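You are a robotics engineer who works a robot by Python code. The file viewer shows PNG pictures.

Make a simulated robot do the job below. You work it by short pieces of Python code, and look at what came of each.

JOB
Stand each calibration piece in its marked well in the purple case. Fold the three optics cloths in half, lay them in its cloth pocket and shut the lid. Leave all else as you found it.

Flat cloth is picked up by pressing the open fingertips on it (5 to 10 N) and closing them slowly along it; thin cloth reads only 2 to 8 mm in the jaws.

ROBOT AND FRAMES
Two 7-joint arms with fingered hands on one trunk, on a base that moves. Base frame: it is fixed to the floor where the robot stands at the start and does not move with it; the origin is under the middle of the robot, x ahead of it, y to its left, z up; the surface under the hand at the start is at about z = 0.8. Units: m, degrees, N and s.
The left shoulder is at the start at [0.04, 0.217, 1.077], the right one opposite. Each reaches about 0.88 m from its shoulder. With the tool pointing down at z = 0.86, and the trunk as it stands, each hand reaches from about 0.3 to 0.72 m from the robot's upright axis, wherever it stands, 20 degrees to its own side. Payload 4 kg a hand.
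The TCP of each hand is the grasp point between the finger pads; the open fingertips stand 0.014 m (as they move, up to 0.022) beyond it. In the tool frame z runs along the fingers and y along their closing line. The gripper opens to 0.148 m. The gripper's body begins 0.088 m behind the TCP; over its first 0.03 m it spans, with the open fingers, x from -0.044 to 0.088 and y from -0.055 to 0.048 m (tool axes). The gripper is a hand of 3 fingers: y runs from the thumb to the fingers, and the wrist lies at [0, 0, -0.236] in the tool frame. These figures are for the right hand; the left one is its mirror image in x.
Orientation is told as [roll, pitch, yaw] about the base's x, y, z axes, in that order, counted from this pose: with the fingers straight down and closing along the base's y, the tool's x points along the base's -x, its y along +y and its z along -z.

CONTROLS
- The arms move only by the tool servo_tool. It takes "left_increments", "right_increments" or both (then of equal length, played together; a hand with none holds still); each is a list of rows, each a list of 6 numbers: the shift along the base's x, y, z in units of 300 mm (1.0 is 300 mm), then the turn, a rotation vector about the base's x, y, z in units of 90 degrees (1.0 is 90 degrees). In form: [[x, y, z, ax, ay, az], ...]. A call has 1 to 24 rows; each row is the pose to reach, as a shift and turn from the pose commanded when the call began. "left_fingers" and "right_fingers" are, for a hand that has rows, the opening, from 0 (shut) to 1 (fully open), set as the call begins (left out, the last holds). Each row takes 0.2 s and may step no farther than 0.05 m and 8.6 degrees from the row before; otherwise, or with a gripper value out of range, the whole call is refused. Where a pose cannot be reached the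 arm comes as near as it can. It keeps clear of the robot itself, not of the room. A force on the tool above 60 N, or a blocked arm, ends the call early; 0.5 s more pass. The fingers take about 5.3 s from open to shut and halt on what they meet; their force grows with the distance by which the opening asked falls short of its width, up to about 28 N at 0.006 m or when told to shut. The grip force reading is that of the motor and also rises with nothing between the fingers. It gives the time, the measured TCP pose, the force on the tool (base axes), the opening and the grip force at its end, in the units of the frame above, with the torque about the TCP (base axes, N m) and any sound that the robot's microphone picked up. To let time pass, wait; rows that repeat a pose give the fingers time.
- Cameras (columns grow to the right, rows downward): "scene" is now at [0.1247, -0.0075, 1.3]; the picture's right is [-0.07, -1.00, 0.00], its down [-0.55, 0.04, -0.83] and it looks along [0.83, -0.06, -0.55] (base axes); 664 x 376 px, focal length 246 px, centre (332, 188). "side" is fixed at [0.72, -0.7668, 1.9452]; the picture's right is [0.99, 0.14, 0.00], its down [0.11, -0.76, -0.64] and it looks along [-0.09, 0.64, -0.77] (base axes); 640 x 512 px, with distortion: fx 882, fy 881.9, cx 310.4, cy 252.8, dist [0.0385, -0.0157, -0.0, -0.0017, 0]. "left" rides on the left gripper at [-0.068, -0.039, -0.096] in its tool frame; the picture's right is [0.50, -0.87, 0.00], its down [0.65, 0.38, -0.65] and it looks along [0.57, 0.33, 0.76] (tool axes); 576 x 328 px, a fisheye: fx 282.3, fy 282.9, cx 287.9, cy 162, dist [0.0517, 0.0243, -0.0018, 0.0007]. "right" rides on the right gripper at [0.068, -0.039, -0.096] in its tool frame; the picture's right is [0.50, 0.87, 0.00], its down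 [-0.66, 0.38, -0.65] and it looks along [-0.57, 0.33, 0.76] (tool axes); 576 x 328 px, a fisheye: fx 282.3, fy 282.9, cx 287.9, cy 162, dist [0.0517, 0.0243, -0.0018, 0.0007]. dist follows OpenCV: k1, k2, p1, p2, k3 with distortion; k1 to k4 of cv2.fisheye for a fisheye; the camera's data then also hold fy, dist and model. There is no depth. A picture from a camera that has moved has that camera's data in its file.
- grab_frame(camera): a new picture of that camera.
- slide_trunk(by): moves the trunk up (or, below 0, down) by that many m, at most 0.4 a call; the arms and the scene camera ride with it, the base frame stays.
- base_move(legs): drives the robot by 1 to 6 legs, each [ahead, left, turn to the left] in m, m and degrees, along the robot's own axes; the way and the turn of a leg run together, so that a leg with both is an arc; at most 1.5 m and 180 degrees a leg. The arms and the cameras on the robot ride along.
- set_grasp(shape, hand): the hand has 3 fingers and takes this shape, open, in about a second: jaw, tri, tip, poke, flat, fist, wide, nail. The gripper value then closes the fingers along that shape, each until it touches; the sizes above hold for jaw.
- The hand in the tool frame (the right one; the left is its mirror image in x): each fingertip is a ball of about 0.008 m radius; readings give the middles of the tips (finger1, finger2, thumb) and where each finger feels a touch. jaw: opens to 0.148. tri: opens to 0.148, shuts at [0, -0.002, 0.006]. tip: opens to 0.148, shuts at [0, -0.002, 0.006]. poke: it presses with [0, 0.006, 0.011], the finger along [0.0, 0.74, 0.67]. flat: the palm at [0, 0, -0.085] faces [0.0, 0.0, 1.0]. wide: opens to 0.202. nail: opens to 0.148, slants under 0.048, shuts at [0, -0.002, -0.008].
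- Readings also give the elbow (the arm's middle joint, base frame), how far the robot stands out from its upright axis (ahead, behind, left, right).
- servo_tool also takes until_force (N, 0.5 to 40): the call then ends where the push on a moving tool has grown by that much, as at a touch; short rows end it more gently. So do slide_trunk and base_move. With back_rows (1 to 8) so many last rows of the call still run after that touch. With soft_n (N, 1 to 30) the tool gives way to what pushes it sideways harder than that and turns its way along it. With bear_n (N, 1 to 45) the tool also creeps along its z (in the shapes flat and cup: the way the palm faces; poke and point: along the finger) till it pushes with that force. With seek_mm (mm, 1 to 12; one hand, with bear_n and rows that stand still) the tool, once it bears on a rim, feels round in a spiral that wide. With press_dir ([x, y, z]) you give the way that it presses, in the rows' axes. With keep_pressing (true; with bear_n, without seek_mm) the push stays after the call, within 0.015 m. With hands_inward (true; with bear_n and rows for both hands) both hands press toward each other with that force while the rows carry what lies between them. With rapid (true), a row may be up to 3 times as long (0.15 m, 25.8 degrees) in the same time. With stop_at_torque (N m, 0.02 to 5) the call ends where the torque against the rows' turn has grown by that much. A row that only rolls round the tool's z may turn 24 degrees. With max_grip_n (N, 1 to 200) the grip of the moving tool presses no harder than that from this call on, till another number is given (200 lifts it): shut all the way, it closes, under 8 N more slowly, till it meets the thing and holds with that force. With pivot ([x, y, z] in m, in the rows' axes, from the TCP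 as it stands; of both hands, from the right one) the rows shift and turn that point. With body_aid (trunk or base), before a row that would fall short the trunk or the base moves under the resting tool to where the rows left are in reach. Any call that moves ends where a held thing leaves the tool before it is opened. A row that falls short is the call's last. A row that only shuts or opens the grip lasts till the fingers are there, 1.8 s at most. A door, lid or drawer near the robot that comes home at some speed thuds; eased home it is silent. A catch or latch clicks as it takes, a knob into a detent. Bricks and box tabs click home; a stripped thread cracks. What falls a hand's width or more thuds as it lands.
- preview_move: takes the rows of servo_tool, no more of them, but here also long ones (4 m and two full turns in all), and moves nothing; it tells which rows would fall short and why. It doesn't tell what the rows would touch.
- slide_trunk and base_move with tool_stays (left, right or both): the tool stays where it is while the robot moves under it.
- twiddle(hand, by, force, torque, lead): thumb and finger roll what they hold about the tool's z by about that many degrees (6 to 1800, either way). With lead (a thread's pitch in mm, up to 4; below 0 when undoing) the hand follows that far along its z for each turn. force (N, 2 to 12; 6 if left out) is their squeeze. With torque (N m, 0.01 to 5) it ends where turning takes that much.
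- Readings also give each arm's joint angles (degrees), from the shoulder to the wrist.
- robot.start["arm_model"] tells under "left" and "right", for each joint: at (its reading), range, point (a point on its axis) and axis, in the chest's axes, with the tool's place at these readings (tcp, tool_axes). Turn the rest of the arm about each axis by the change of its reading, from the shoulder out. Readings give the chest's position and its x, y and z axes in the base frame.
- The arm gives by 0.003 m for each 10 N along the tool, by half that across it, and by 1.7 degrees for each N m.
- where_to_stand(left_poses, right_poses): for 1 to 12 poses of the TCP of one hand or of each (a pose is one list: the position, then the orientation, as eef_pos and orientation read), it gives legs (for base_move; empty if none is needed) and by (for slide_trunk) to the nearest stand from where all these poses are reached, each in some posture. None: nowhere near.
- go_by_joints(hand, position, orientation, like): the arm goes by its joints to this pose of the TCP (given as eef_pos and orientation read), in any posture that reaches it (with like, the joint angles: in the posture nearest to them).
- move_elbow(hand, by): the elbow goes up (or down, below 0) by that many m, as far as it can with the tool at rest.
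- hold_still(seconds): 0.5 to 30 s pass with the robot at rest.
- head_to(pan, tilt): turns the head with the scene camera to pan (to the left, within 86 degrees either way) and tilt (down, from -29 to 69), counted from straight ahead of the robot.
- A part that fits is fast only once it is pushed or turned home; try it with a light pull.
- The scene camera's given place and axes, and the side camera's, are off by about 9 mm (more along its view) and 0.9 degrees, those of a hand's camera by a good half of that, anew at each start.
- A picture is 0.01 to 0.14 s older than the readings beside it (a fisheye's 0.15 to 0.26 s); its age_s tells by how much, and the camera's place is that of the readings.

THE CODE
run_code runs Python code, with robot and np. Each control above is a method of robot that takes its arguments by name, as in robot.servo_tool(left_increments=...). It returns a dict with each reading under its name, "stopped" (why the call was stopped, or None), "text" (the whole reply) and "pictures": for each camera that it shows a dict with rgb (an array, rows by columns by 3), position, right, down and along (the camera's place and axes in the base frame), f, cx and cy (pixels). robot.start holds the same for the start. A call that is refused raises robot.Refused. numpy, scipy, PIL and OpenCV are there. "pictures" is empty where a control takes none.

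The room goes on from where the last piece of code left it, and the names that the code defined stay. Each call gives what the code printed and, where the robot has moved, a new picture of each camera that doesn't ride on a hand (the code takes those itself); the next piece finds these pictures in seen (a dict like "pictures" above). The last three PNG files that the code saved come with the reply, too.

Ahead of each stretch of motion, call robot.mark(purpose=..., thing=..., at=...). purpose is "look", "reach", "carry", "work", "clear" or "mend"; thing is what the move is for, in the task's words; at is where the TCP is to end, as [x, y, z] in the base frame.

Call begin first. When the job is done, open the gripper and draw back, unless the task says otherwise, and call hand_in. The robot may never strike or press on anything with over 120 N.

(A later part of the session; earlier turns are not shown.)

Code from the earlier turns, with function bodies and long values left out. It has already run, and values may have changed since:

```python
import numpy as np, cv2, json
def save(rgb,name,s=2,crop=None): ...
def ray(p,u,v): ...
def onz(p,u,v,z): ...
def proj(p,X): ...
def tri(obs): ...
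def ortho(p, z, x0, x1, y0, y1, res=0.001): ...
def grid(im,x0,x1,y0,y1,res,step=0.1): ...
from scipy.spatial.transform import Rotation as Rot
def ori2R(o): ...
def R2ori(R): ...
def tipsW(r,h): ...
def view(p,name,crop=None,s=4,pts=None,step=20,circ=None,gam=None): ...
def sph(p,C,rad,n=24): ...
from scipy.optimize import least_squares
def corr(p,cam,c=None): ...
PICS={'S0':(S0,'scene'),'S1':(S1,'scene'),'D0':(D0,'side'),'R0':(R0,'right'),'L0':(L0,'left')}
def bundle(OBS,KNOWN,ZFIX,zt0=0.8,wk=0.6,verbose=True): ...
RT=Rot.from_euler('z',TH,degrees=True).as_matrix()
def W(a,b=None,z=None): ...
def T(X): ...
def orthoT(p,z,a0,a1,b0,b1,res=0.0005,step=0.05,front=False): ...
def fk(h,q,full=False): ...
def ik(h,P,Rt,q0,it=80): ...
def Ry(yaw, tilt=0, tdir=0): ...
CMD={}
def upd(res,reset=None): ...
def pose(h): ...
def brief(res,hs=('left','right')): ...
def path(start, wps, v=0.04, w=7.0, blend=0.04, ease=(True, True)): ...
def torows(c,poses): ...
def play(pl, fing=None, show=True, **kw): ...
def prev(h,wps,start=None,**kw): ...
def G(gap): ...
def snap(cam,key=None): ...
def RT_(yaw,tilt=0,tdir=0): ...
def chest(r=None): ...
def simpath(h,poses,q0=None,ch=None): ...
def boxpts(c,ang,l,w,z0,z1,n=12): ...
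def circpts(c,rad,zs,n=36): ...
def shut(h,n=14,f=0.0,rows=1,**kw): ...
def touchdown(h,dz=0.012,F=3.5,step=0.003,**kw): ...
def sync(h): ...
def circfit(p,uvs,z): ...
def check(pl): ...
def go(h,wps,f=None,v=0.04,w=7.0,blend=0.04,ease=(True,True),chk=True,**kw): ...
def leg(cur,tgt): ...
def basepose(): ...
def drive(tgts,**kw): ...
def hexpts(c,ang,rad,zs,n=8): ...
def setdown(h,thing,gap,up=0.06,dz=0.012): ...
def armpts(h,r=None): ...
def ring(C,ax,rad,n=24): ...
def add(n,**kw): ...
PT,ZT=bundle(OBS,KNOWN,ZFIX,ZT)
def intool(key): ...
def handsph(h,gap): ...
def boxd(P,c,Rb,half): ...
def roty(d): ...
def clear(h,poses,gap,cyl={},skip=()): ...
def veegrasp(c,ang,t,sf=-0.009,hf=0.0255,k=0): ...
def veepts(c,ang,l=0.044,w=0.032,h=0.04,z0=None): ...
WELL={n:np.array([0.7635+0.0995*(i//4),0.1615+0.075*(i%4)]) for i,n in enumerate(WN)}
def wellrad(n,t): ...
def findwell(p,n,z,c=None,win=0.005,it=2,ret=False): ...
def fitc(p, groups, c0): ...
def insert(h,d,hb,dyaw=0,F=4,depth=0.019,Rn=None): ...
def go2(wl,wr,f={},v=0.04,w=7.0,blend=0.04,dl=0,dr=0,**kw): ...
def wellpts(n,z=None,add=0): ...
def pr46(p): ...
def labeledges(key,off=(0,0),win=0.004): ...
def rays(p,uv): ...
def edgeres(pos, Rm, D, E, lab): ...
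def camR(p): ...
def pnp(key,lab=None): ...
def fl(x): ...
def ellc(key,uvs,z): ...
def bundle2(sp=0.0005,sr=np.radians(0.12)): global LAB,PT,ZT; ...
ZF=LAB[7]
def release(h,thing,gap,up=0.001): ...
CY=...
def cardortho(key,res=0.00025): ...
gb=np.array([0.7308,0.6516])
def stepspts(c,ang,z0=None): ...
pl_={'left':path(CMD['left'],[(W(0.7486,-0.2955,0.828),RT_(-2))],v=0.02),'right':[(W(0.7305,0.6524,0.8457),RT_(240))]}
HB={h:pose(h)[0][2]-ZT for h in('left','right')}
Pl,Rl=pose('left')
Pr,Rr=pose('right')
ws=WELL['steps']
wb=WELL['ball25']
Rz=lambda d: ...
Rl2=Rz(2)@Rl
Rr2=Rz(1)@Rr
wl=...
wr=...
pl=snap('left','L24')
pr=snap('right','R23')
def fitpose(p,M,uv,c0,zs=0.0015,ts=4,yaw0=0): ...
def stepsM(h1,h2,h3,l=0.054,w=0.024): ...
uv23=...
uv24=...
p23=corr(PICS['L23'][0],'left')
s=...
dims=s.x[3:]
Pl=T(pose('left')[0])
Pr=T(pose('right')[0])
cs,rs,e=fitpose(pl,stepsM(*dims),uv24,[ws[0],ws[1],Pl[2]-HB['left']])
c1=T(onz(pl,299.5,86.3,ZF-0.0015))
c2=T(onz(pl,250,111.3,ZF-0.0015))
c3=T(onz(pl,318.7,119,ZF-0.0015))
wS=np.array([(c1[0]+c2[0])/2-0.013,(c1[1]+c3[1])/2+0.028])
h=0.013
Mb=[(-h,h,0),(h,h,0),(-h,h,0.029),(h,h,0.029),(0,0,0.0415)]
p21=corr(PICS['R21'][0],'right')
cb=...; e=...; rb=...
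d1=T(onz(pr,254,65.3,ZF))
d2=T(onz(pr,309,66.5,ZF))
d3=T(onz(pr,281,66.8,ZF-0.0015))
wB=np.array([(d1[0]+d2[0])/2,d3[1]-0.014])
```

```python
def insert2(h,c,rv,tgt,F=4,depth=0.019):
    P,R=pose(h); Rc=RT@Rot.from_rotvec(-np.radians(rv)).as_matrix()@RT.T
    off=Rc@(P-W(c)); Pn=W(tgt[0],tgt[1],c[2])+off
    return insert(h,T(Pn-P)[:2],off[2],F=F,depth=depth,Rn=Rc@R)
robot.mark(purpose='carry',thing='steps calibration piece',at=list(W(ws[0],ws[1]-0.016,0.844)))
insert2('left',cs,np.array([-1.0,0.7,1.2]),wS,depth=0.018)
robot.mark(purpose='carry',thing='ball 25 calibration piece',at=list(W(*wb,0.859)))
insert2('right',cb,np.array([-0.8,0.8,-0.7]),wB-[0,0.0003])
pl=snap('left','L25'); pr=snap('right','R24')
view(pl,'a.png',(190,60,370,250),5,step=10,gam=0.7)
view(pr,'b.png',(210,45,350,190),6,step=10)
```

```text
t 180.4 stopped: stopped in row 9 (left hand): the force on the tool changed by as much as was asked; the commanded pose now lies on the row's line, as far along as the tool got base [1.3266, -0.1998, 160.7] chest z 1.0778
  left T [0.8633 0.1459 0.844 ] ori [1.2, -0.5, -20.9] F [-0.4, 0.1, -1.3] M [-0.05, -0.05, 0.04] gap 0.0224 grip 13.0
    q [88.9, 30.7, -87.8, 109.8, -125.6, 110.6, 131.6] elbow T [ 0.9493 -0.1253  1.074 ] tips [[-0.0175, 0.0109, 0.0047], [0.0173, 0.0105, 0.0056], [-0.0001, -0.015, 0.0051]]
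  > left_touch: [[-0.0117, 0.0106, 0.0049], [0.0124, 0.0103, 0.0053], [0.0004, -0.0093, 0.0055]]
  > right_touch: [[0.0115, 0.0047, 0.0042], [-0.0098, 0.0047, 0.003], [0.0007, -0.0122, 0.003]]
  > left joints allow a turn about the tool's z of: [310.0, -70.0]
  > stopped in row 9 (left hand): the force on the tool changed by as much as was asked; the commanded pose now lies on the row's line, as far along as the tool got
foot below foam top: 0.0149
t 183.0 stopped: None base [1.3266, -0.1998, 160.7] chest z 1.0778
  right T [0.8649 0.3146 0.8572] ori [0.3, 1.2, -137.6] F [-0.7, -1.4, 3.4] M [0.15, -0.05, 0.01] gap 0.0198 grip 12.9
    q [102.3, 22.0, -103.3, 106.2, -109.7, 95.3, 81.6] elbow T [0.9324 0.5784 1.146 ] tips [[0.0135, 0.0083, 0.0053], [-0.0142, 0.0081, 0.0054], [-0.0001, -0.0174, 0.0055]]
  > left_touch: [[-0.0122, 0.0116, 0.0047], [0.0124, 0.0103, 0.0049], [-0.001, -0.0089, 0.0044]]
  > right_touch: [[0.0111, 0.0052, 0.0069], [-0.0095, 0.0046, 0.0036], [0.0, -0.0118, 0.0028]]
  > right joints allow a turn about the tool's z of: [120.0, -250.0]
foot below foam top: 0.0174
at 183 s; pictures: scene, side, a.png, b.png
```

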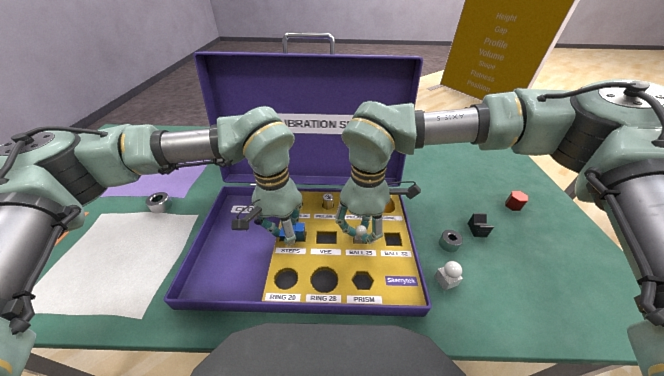

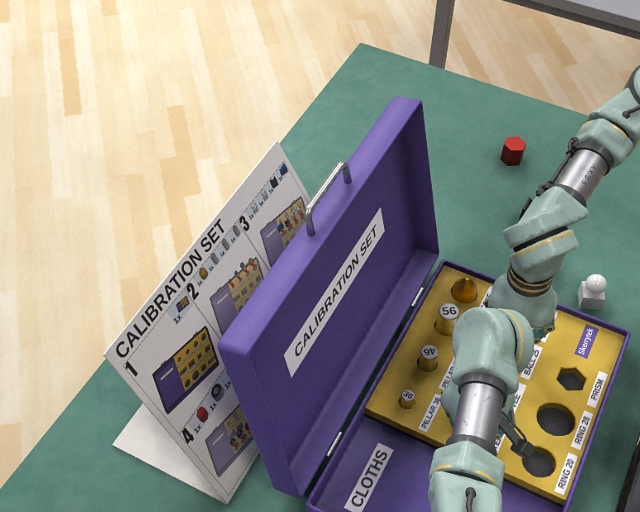

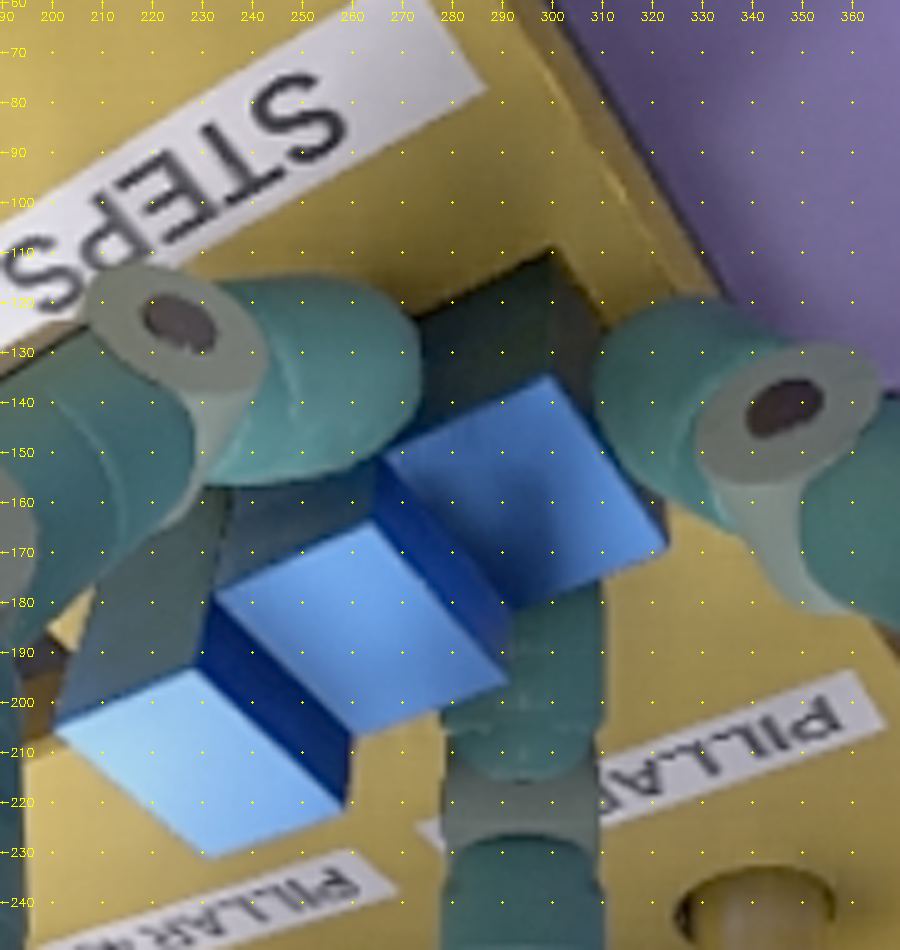

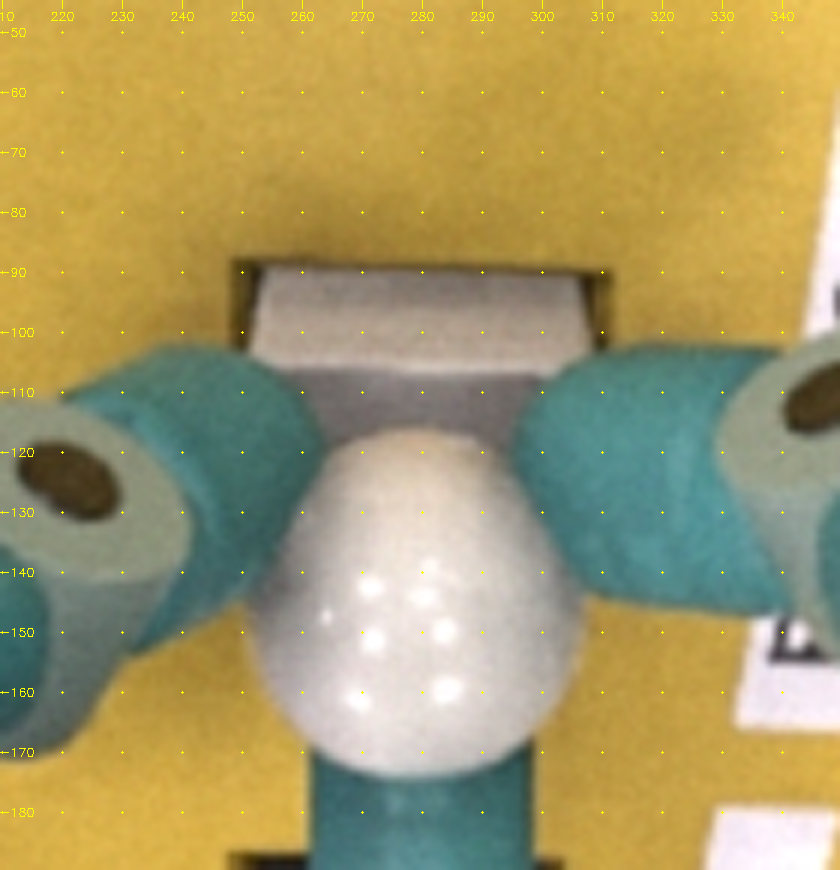

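```python
p16=corr(PICS['R16'][0],'right')
for uv,z in [((448.7,41.5),0),((477.5,62),0.04),((523.5,70.3),0.04),((540.7,28.7),0.04)]: print(T(onz(p16,*uv,ZT+z)))
vcs=np.array([0.809,0.611])
sync('left'); sync('right'); Pl,Rl=CMD['left']; Pr,Rr=CMD['right']
robot.mark(purpose='clear',thing='steps and ball 25 calibration pieces',at=list(Pr+[0,0,0.06]))
play({'left':[(Pl+[0,0,0.001],Rl)],'right':[(Pr+[0,0,0.001],Rr)]},{'left':G(0.042),'right':G(0.038)},show=False)
CY['ball25']=(*WELL['ball25'],0.0125,0.868); CY['stepsT']=(WELL['steps'][0],WELL['steps'][1]+0.016,0.014,0.862)
g28=np.array([0.7539,-0.2046])
wl=[(Pl+W(0,-0.003,0.058),Rl),(W(0.80,-0.10,0.905),RT_(350)),(W(g28[0]+0.005,g28[1]+0.01,0.895),RT_(345)),(W(*g28,0.875),RT_(345))]
wr=[(Pr+[0,0,0.055],Rr),(W(0.83,0.50,0.91),RT_(258)),(W(vcs[0]-0.004,vcs[1]-0.01,0.90),RT_(270)),(W(vcs[0]-0.004,vcs[1],0.88),RT_(270))]
print(clear('right',path(pose('right'),wr,blend=0.03)[1:],0.05,CY),clear('left',path(pose('left'),wl,blend=0.03)[1:],0.06,CY))
robot.mark(purpose='reach',thing='vee and ring 28 calibration pieces',at=list(W(vcs[0]-0.004,vcs[1],0.823)))
go2(wl,wr,{'left':G(0.072),'right':G(0.054)},blend=0.03)
pl=snap('left','L26'); pr=snap('right','R25')
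view(pl,'a.png',(200,20,380,180),6,proj(pl,circpts(g28,0.026,[ZT,ZT+0.032])),step=10,gam=0.7)
view(pr,'b.png',(200,20,380,180),7,proj(pr,veepts(vcs,0,0.044,0.03)),step=10,gam=0.6)
```

```text
[0.7897 0.5966 0.7975]
[0.7905 0.5966 0.8375]
[0.832  0.5963 0.8375]
[0.8327 0.6268 0.8375]
{'lid': (0.0939, 34), 'card': (0.2288, 30), 'case': (0.0588, 13), 'table': (0.068, 0), 'ring28': (0.4579, 21), 'p36': (0.1442, 17), 'p46': (0.0982, 15), 'prism': (0.1181, 29), 'vee': (0.0277, 0), 'p56': (0.0559, 28), 'cone': (0.0445, 26), 'ring20': (0.0549, 13), 'ball32': (0.0668, 2), 'ball25': (0.0252, 13), 'stepsT': (0.0879, 17)} {'lid': (0.0594, 8), 'card': (0.1504, 4), 'case': (0.0466, 26), 'table': (0.063, 0), 'ring28': (0.0322, 0), 'p36': (0.0581, 1), 'p46': (0.0798, 4), 'prism': (0.56, 8), 'vee': (0.4161, 4), 'p56': (0.1351, 4), 'cone': (0.203, 5), 'ring20': (0.3405, 4), 'ball32': (0.3003, 18), 'ball25': (0.138, 4), 'stepsT': (0.0289, 13)}
rows 13 least hand distance 0.170
t 187.1 stopped: None base [1.3266, -0.1998, 160.7] chest z 1.0778
  left T [ 0.7542 -0.2052  0.8755] ori [-0.3, -0.2, -34.4] F [-0.7, 0.1, 0.5] M [0.0, -0.1, 0.04] gap 0.0714 grip 0.0
    q [99.5, 52.5, -100.8, 66.1, -118.7, 108.7, 53.0] elbow T [ 1.0361 -0.2357  1.114 ] tips [[-0.0377, 0.0227, 0.006], [0.0383, 0.0215, 0.0062], [0.0001, -0.0439, 0.0058]]
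  right T [0.8056 0.6115 0.8798] ori [0.1, 0.0, -109.7] F [0.1, -0.8, 0.2] M [0.13, 0.02, 0.01] gap 0.0544 grip 0.0
    q [111.7, 54.1, -115.9, 93.4, -107.6, 97.5, 6.3] elbow T [1.0513 0.7489 1.154 ] tips [[0.0297, 0.0177, 0.0055], [-0.0295, 0.017, 0.0059], [-0.0003, -0.0346, 0.0056]]
  > left joints allow a turn about the tool's z of: [220.0, -140.0]
  > right joints allow a turn about the tool's z of: [170.0, -180.0]
at 187 s; pictures: scene, side, a.png, b.png
```

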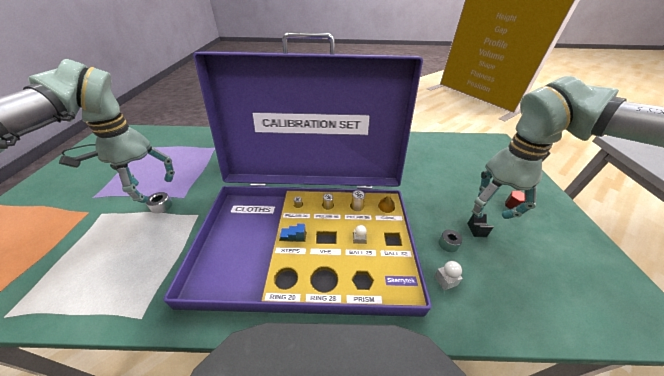

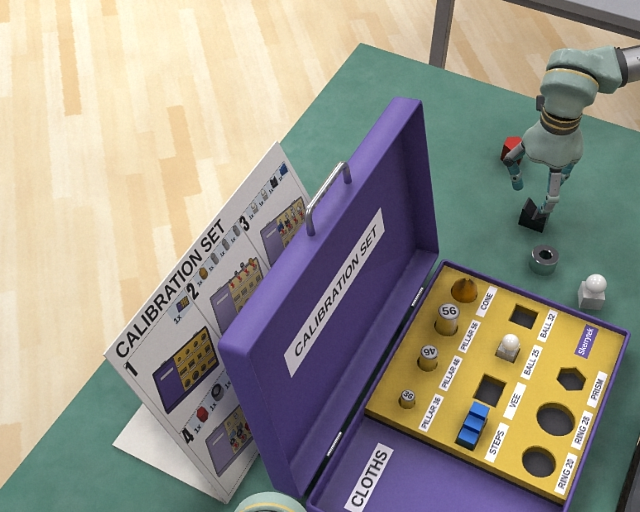

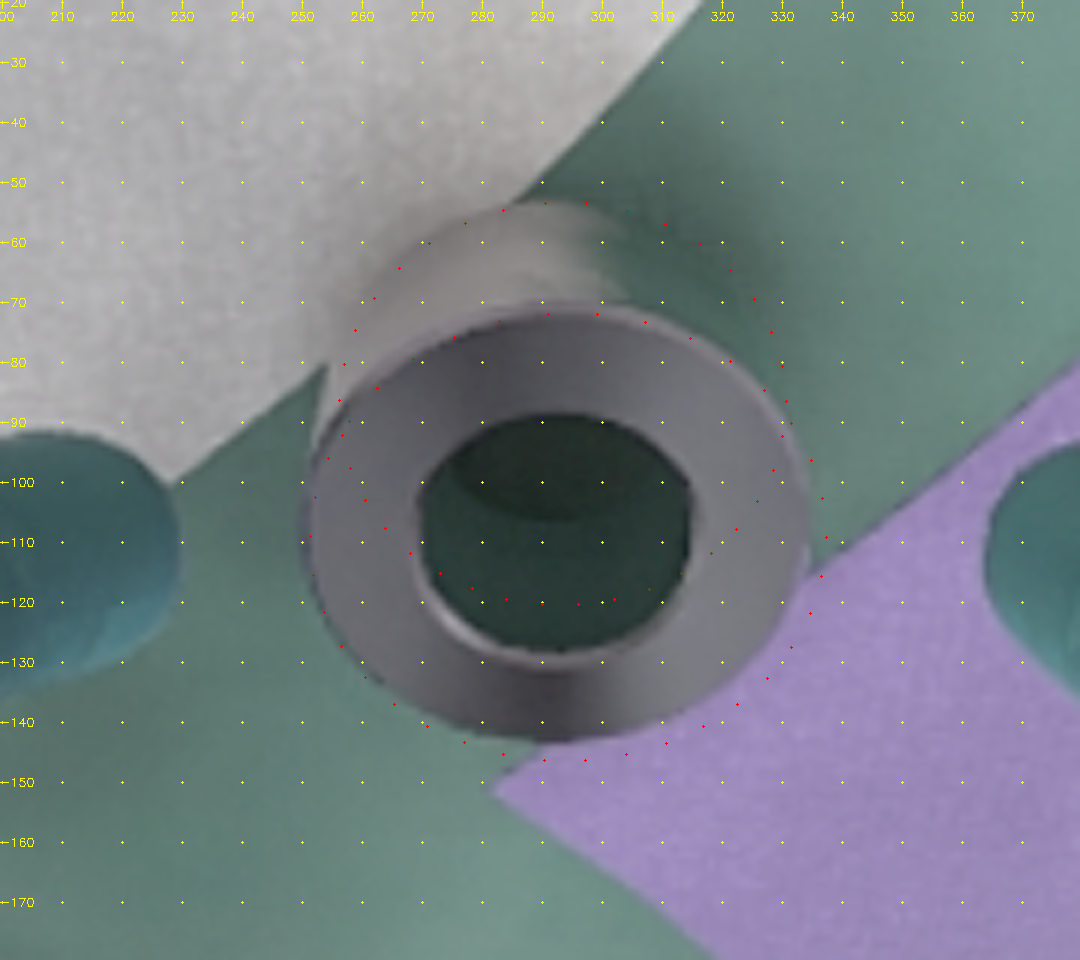

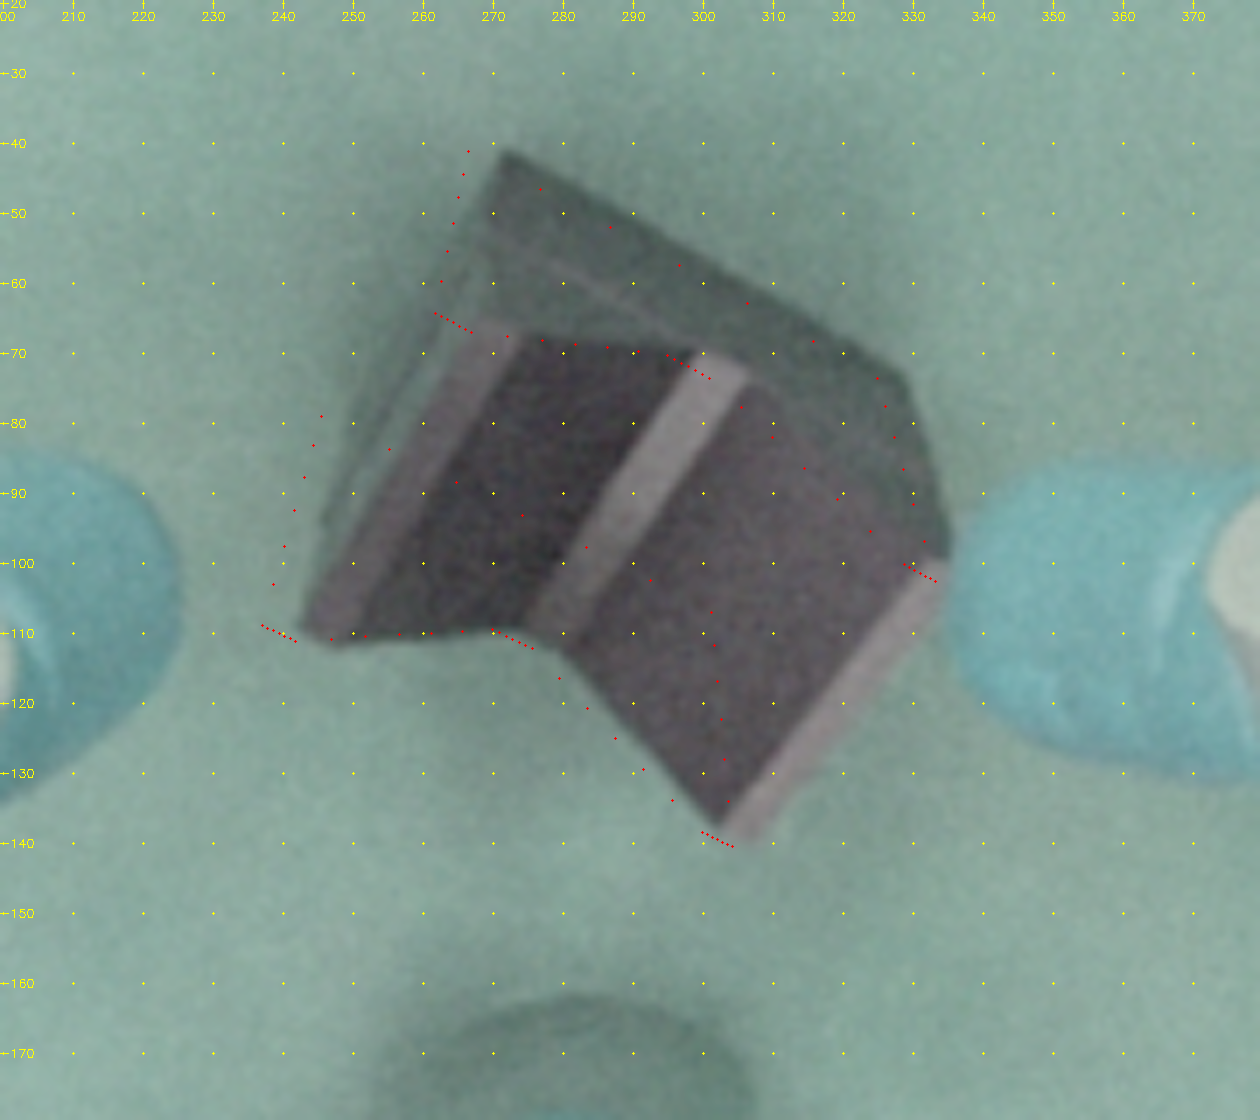

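```python
l2,w2=0.0212,0.015
Mv=[(-l2,w2,0),(l2,w2,0),(-l2,-w2,0.04),(l2,w2,0.04),(l2,-w2,0.04),(-0.002,w2,0.024),(0.002,w2,0.024),(0.002,-w2,0.024)]
cv,rv,e=fitpose(pr,Mv,[(271.7,40.5),(329,72.7),(242,109.7),(335.5,101),(307,139.7),(299.3,69.3),(306.3,73),(280.5,112.7)],[0.811,0.612,ZT],zs=0.0003,ts=0.3); print(cv,rv,e)
g28,rad=circfit(pl,[(249.7,107),(292,69.7),(335,107),(291,143.7)],ZT+0.030); print(g28,rad)
sync('left'); sync('right')
pl_={'left':path(CMD['left'],[(W(*g28,0.827),RT_(345))],v=0.02),'right':path(CMD['right'],[(W(cv[0]-0.0025,cv[1],0.823),RT_(270+rv[2]))],v=0.02)}
play(pl_,show=False)
play({h:[CMD[h]]*3 for h in('left','right')},{'left':0,'right':0},max_grip_n=16)
HB={h:pose(h)[0][2]-ZT for h in('left','right')}; print(HB)
pl=snap('left','L27'); pr=snap('right','R26')
view(pl,'a.png',(200,60,380,230),5,step=10,gam=0.7)
view(pr,'b.png',(200,60,380,250),6,proj(pr,veepts(cv[:2],rv[2],0.0424,0.03)),step=10,gam=0.6)
```

```text
[0.8112 0.6127 0.7977] [ 0.1817 -0.2647  0.3855] [-0.   0.8 -1.  -0.2  0.7 -0.6  1.1  0.4  0.5 -0.2  0.1  0.5 -1.   0.  -0.6 -0.9]
[ 0.7551 -0.2042] 0.0259424703492499
t 191.0 stopped: None base [1.3266, -0.1998, 160.7] chest z 1.0781
  left T [ 0.7555 -0.2034  0.8261] ori [0.1, -0.2, -34.5] F [-0.8, 0.2, 1.0] M [-0.02, -0.09, 0.03] gap 0.047 grip 16.1
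    q [93.1, 53.1, -98.7, 67.1, -117.7, 102.4, 56.5] elbow T [ 1.0371 -0.2385  1.088 ] tips [[-0.0272, 0.0164, 0.0045], [0.0277, 0.0161, 0.0047], [-0.0001, -0.0297, 0.0057]]
  right T [0.8079 0.612  0.8227] ori [-0.2, 0.0, -108.7] F [-1.2, -0.7, 0.4] M [0.2, -0.06, 0.03] gap 0.0342 grip 15.9
    q [105.4, 54.7, -116.8, 94.8, -108.7, 89.3, 10.2] elbow T [1.0472 0.7517 1.128 ] tips [[0.0216, 0.0113, 0.0047], [-0.0207, 0.0115, 0.0049], [0.0004, -0.0215, 0.005]]
  > left_mean force: [-0.3, -0.49, 0.43]
  > left_touch: [[-0.0221, 0.0138, 0.0061], [0.0227, 0.0146, 0.005], [-0.0002, -0.0251, 0.0061]]
  > right_mean force: [-0.72, -0.67, 0.47]
  > right_touch: [[0.0158, 0.0113, 0.0042], [-0.0162, 0.0111, 0.0052], [0.0, -0.0162, 0.0057]]
  > left joints allow a turn about the tool's z of: [230.0, -120.0]
  > right joints allow a turn about the tool's z of: [170.0, -180.0]
{'left': np.float64(0.028572324307591268), 'right': np.float64(0.02517232430759131)}
at 191 s; pictures: scene, side, a.png, b.png
```

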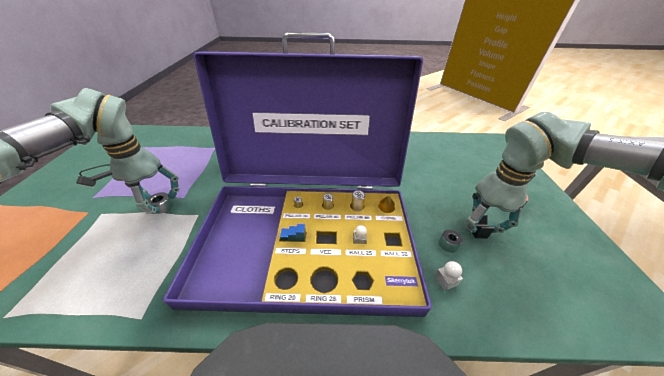

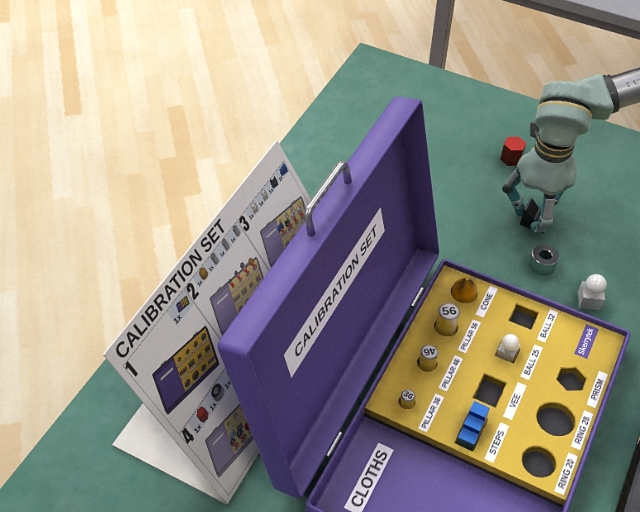

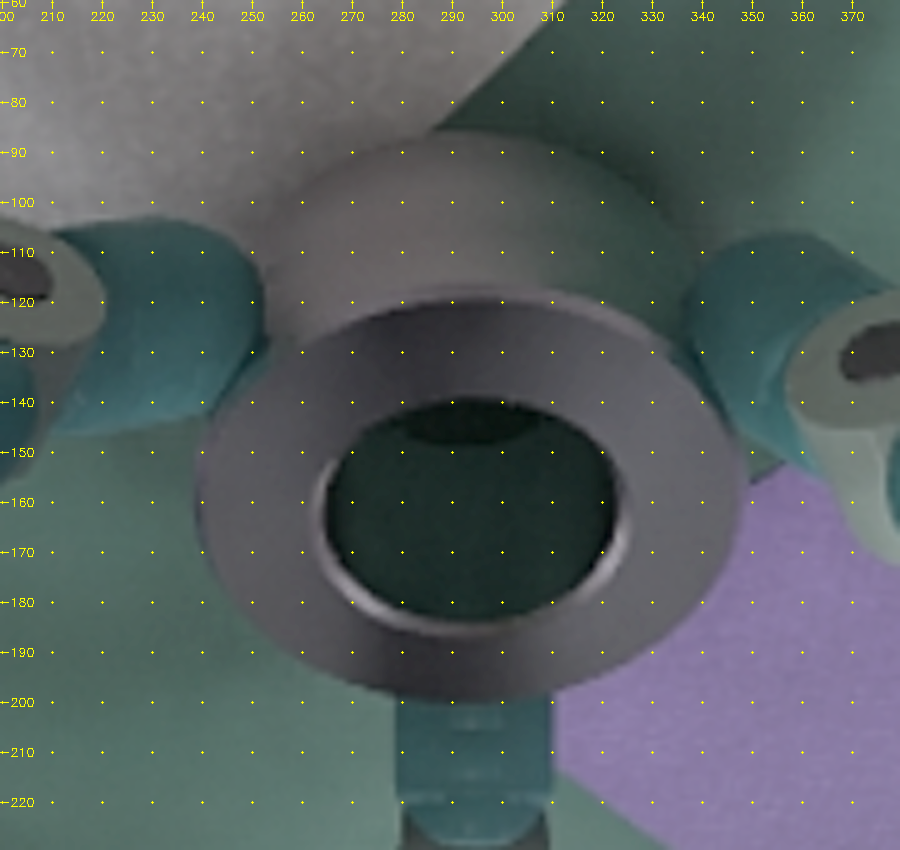

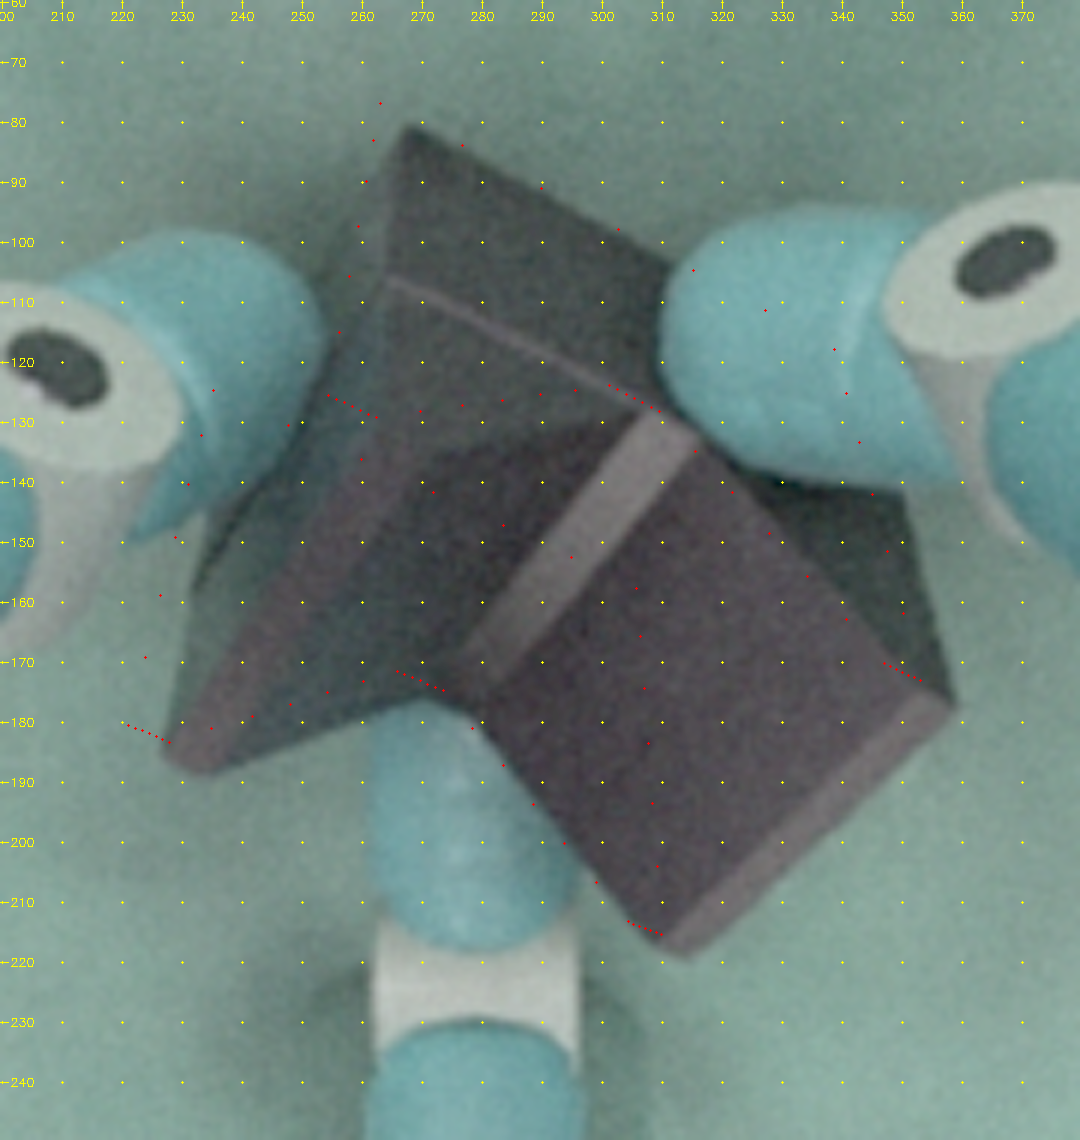

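```python
Pr,Rr=pose('right'); wv=WELL['vee']; Rr2=Rz(-90.5)@Rr; CY.pop('vee')
wr=[(Pr+[0,0,0.07],Rr),(W(0.85,0.45,0.915),Rz(-45)@Rr),(W(wv[0],wv[1]+0.02,0.915),Rr2),(W(wv[0],wv[1]+0.0075,0.895),Rr2),(W(wv[0],wv[1]+0.0075,ZF+HB['right']+0.012),Rr2)]
print(clear('right',path(pose('right'),wr,blend=0.02),0.032,CY))
print({k:v for k,v in clear('right',[(W(wv[0],wv[1]+0.006,z),Rr2) for z in (0.8435,0.85,0.86)],0.043,CY).items() if k in('ball25','stepsT','p46')})
robot.mark(purpose='carry',thing='vee calibration piece',at=list(W(wv[0],wv[1]+0.006,0.8435)))
go('right',wr,blend=0.02)
pr=snap('right','R27'); view(pr,'b.png',(200,50,380,240),7,proj(pr,wellpts('vee')),step=10,gam=0.6)
```

```text
{'lid': (0.1139, 21), 'card': (0.2209, 19), 'case': (0.0186, 0), 'table': (0.0301, 0), 'ring28': (0.3957, 21), 'p36': (0.0717, 18), 'p46': (0.0437, 17), 'prism': (0.1021, 47), 'p56': (0.0631, 15), 'cone': (0.0635, 13), 'ring20': (0.0319, 17), 'ball32': (0.0617, 3), 'ball25': (0.0053, 30), 'stepsT': (0.034, 15)}
{'p46': (0.0347, 19), 'ball25': (-0.0061, 32), 'stepsT': (0.0322, 16)}
t 195.9 stopped: None base [1.3266, -0.1998, 160.7] chest z 1.0779
  right T [0.8646 0.2458 0.8668] ori [-0.2, 0.1, 160.6] F [0.4, -1.1, -3.2] M [0.21, 0.07, 0.02] gap 0.0333 grip 15.4
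    q [98.7, 13.0, -96.4, 100.1, -114.1, 101.5, 144.9] elbow T [0.9177 0.5212 1.13  ] tips [[0.021, 0.0122, 0.0052], [-0.0203, 0.0133, 0.0052], [-0.0001, -0.0199, 0.005]]
  > left_touch: [[-0.023, 0.0141, 0.0058], [0.023, 0.0139, 0.0055], [0.0002, -0.0252, 0.0062]]
  > right_touch: [[0.016, 0.0129, 0.0044], [-0.0166, 0.0124, 0.0049], [-0.0001, -0.016, 0.0048]]
  > right joints allow a turn about the tool's z of: [30.0, -320.0]
at 196 s; pictures: scene, side, b.png
```

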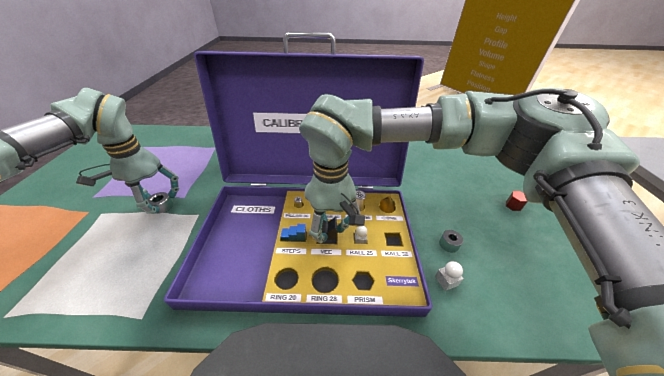

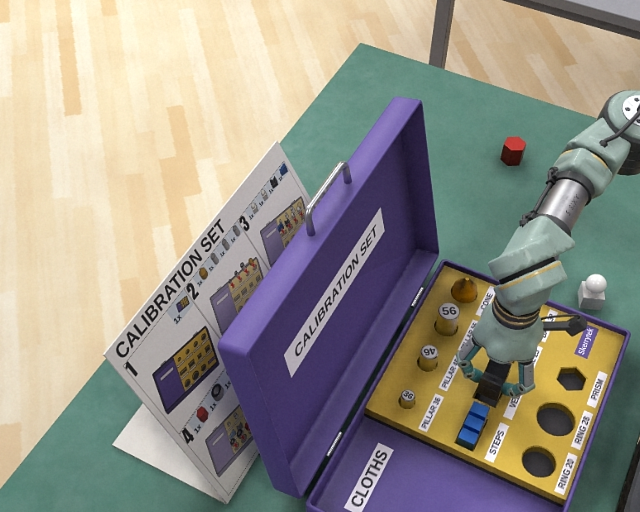

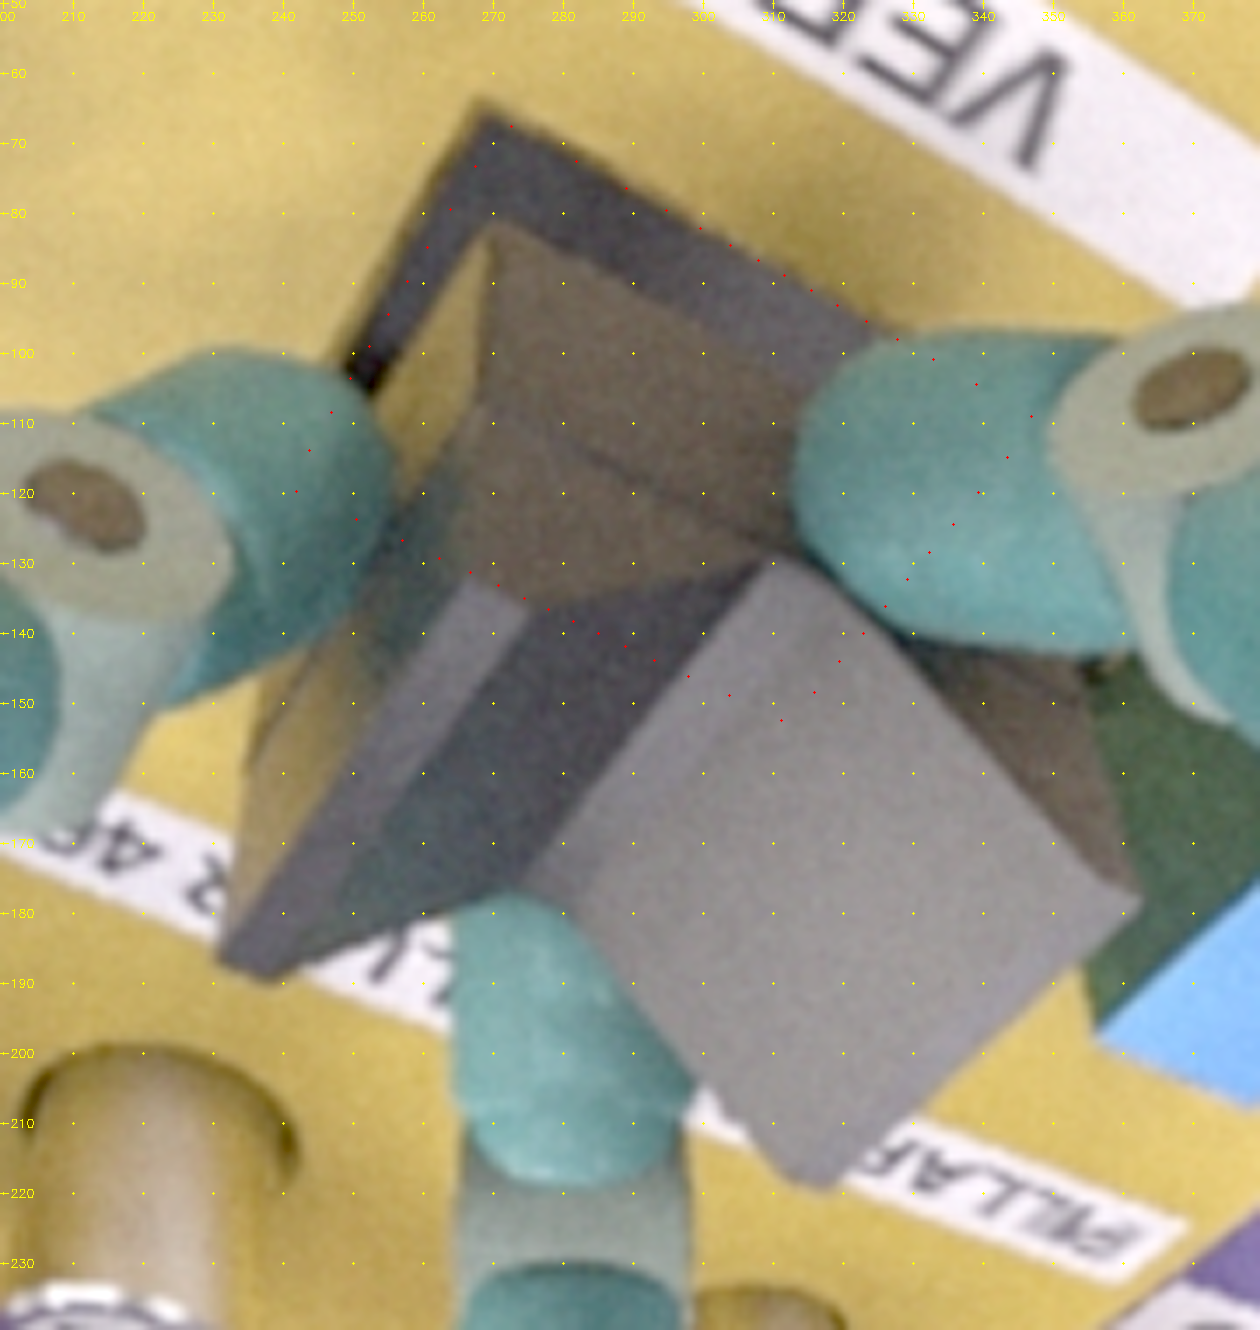

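```python
def veeM(l,w,h,hg): return np.array([(w/2,l/2,0),(w/2,l/2,h),(-w/2,l/2,h),(w/2,-l/2,h),(-w/2,-l/2,h),(w/2,0.002,hg),(w/2,-0.002,hg)])
p26=corr(PICS['R26'][0],'right'); uv26=[(268,80),(261.5,131),(226,185.3),(359.3,177.3),(313.5,220),(307.3,128),(316.3,132.5)]
s=least_squares(lambda x:(proj(p26,(np.array([x[0],x[1],ZT])+veeM(*x[3:])@Rz(90+x[2]*100).T)@RT.T)-uv26).ravel(),[0.813,0.612,0,0.044,0.032,0.04,0.024],x_scale=0.01); print(s.x,np.abs(s.fun).max()); dv=s.x[3:]
Pr=T(pose('right')[0])
cv,rv,e=fitpose(pr,veeM(*dv),[(270,81.3),(265.5,131.7),(230.3,186.7),(362.7,178.3),(317.5,220.3),(309,129),(318,133)],[wv[0],wv[1],Pr[2]-HB['right']]); print(cv,rv,np.abs(e).max())
c1=T(onz(pr,268.7,65.3,ZF-0.0015)); c2=T(onz(pr,324,96.5,ZF-0.0015)); c3=T(onz(pr,248.7,100.5,ZF-0.0015)); print(c1,c2,c3,wv)
wV=np.array([(c1[0]+c2[0])/2-dv[1]/2-0.001,(c1[1]+c3[1])/2-dv[0]/2-0.001]); print(wV,wV-cv[:2])
```

```text
[0.8143 0.6119 0.0014 0.0429 0.0311 0.0404 0.0243] 0.7857924320940128
[0.8645 0.2387 0.8413] [ 0.4498  0.2571 -0.0332] 1.1
[0.8814 0.2626 0.8275] [0.8809 0.2292 0.8275] [0.8586 0.2623 0.8275] [0.8643 0.2378]
[0.8646 0.24  ] [0.0001 0.0013]
at 196 s; pictures: none, as the robot has not moved
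```

```python
insert2('right',cv,np.array([0.3,0.2,0.5]),wV-[0,0.0003],depth=0.0125,F=3.5)
pr=snap('right','R28'); view(pr,'b.png',None,2.8,gam=0.7)
```

```text
t 197.5 stopped: None base [1.3266, -0.1998, 160.7] chest z 1.0779
  right T [0.8639 0.2466 0.8442] ori [0.1, 0.2, 160.1] F [0.6, -0.8, -0.1] M [0.24, 0.08, 0.02] gap 0.033 grip 16.3
    q [96.1, 13.2, -97.3, 100.2, -115.8, 99.7, 146.2] elbow T [0.9157 0.5237 1.114 ] tips [[0.021, 0.0122, 0.0052], [-0.0203, 0.0133, 0.0052], [-0.0001, -0.0199, 0.005]]
  > left_touch: [[-0.023, 0.0145, 0.006], [0.0214, 0.0135, 0.005], [-0.0003, -0.0248, 0.0059]]
  > right_touch: [[0.0163, 0.0126, 0.0055], [-0.0166, 0.0128, 0.0063], [0.0003, -0.0161, 0.0055]]
  > right joints allow a turn about the tool's z of: [50.0, -320.0]
foot below foam top: 0.0102
at 198 s; pictures: scene, side, b.png
```

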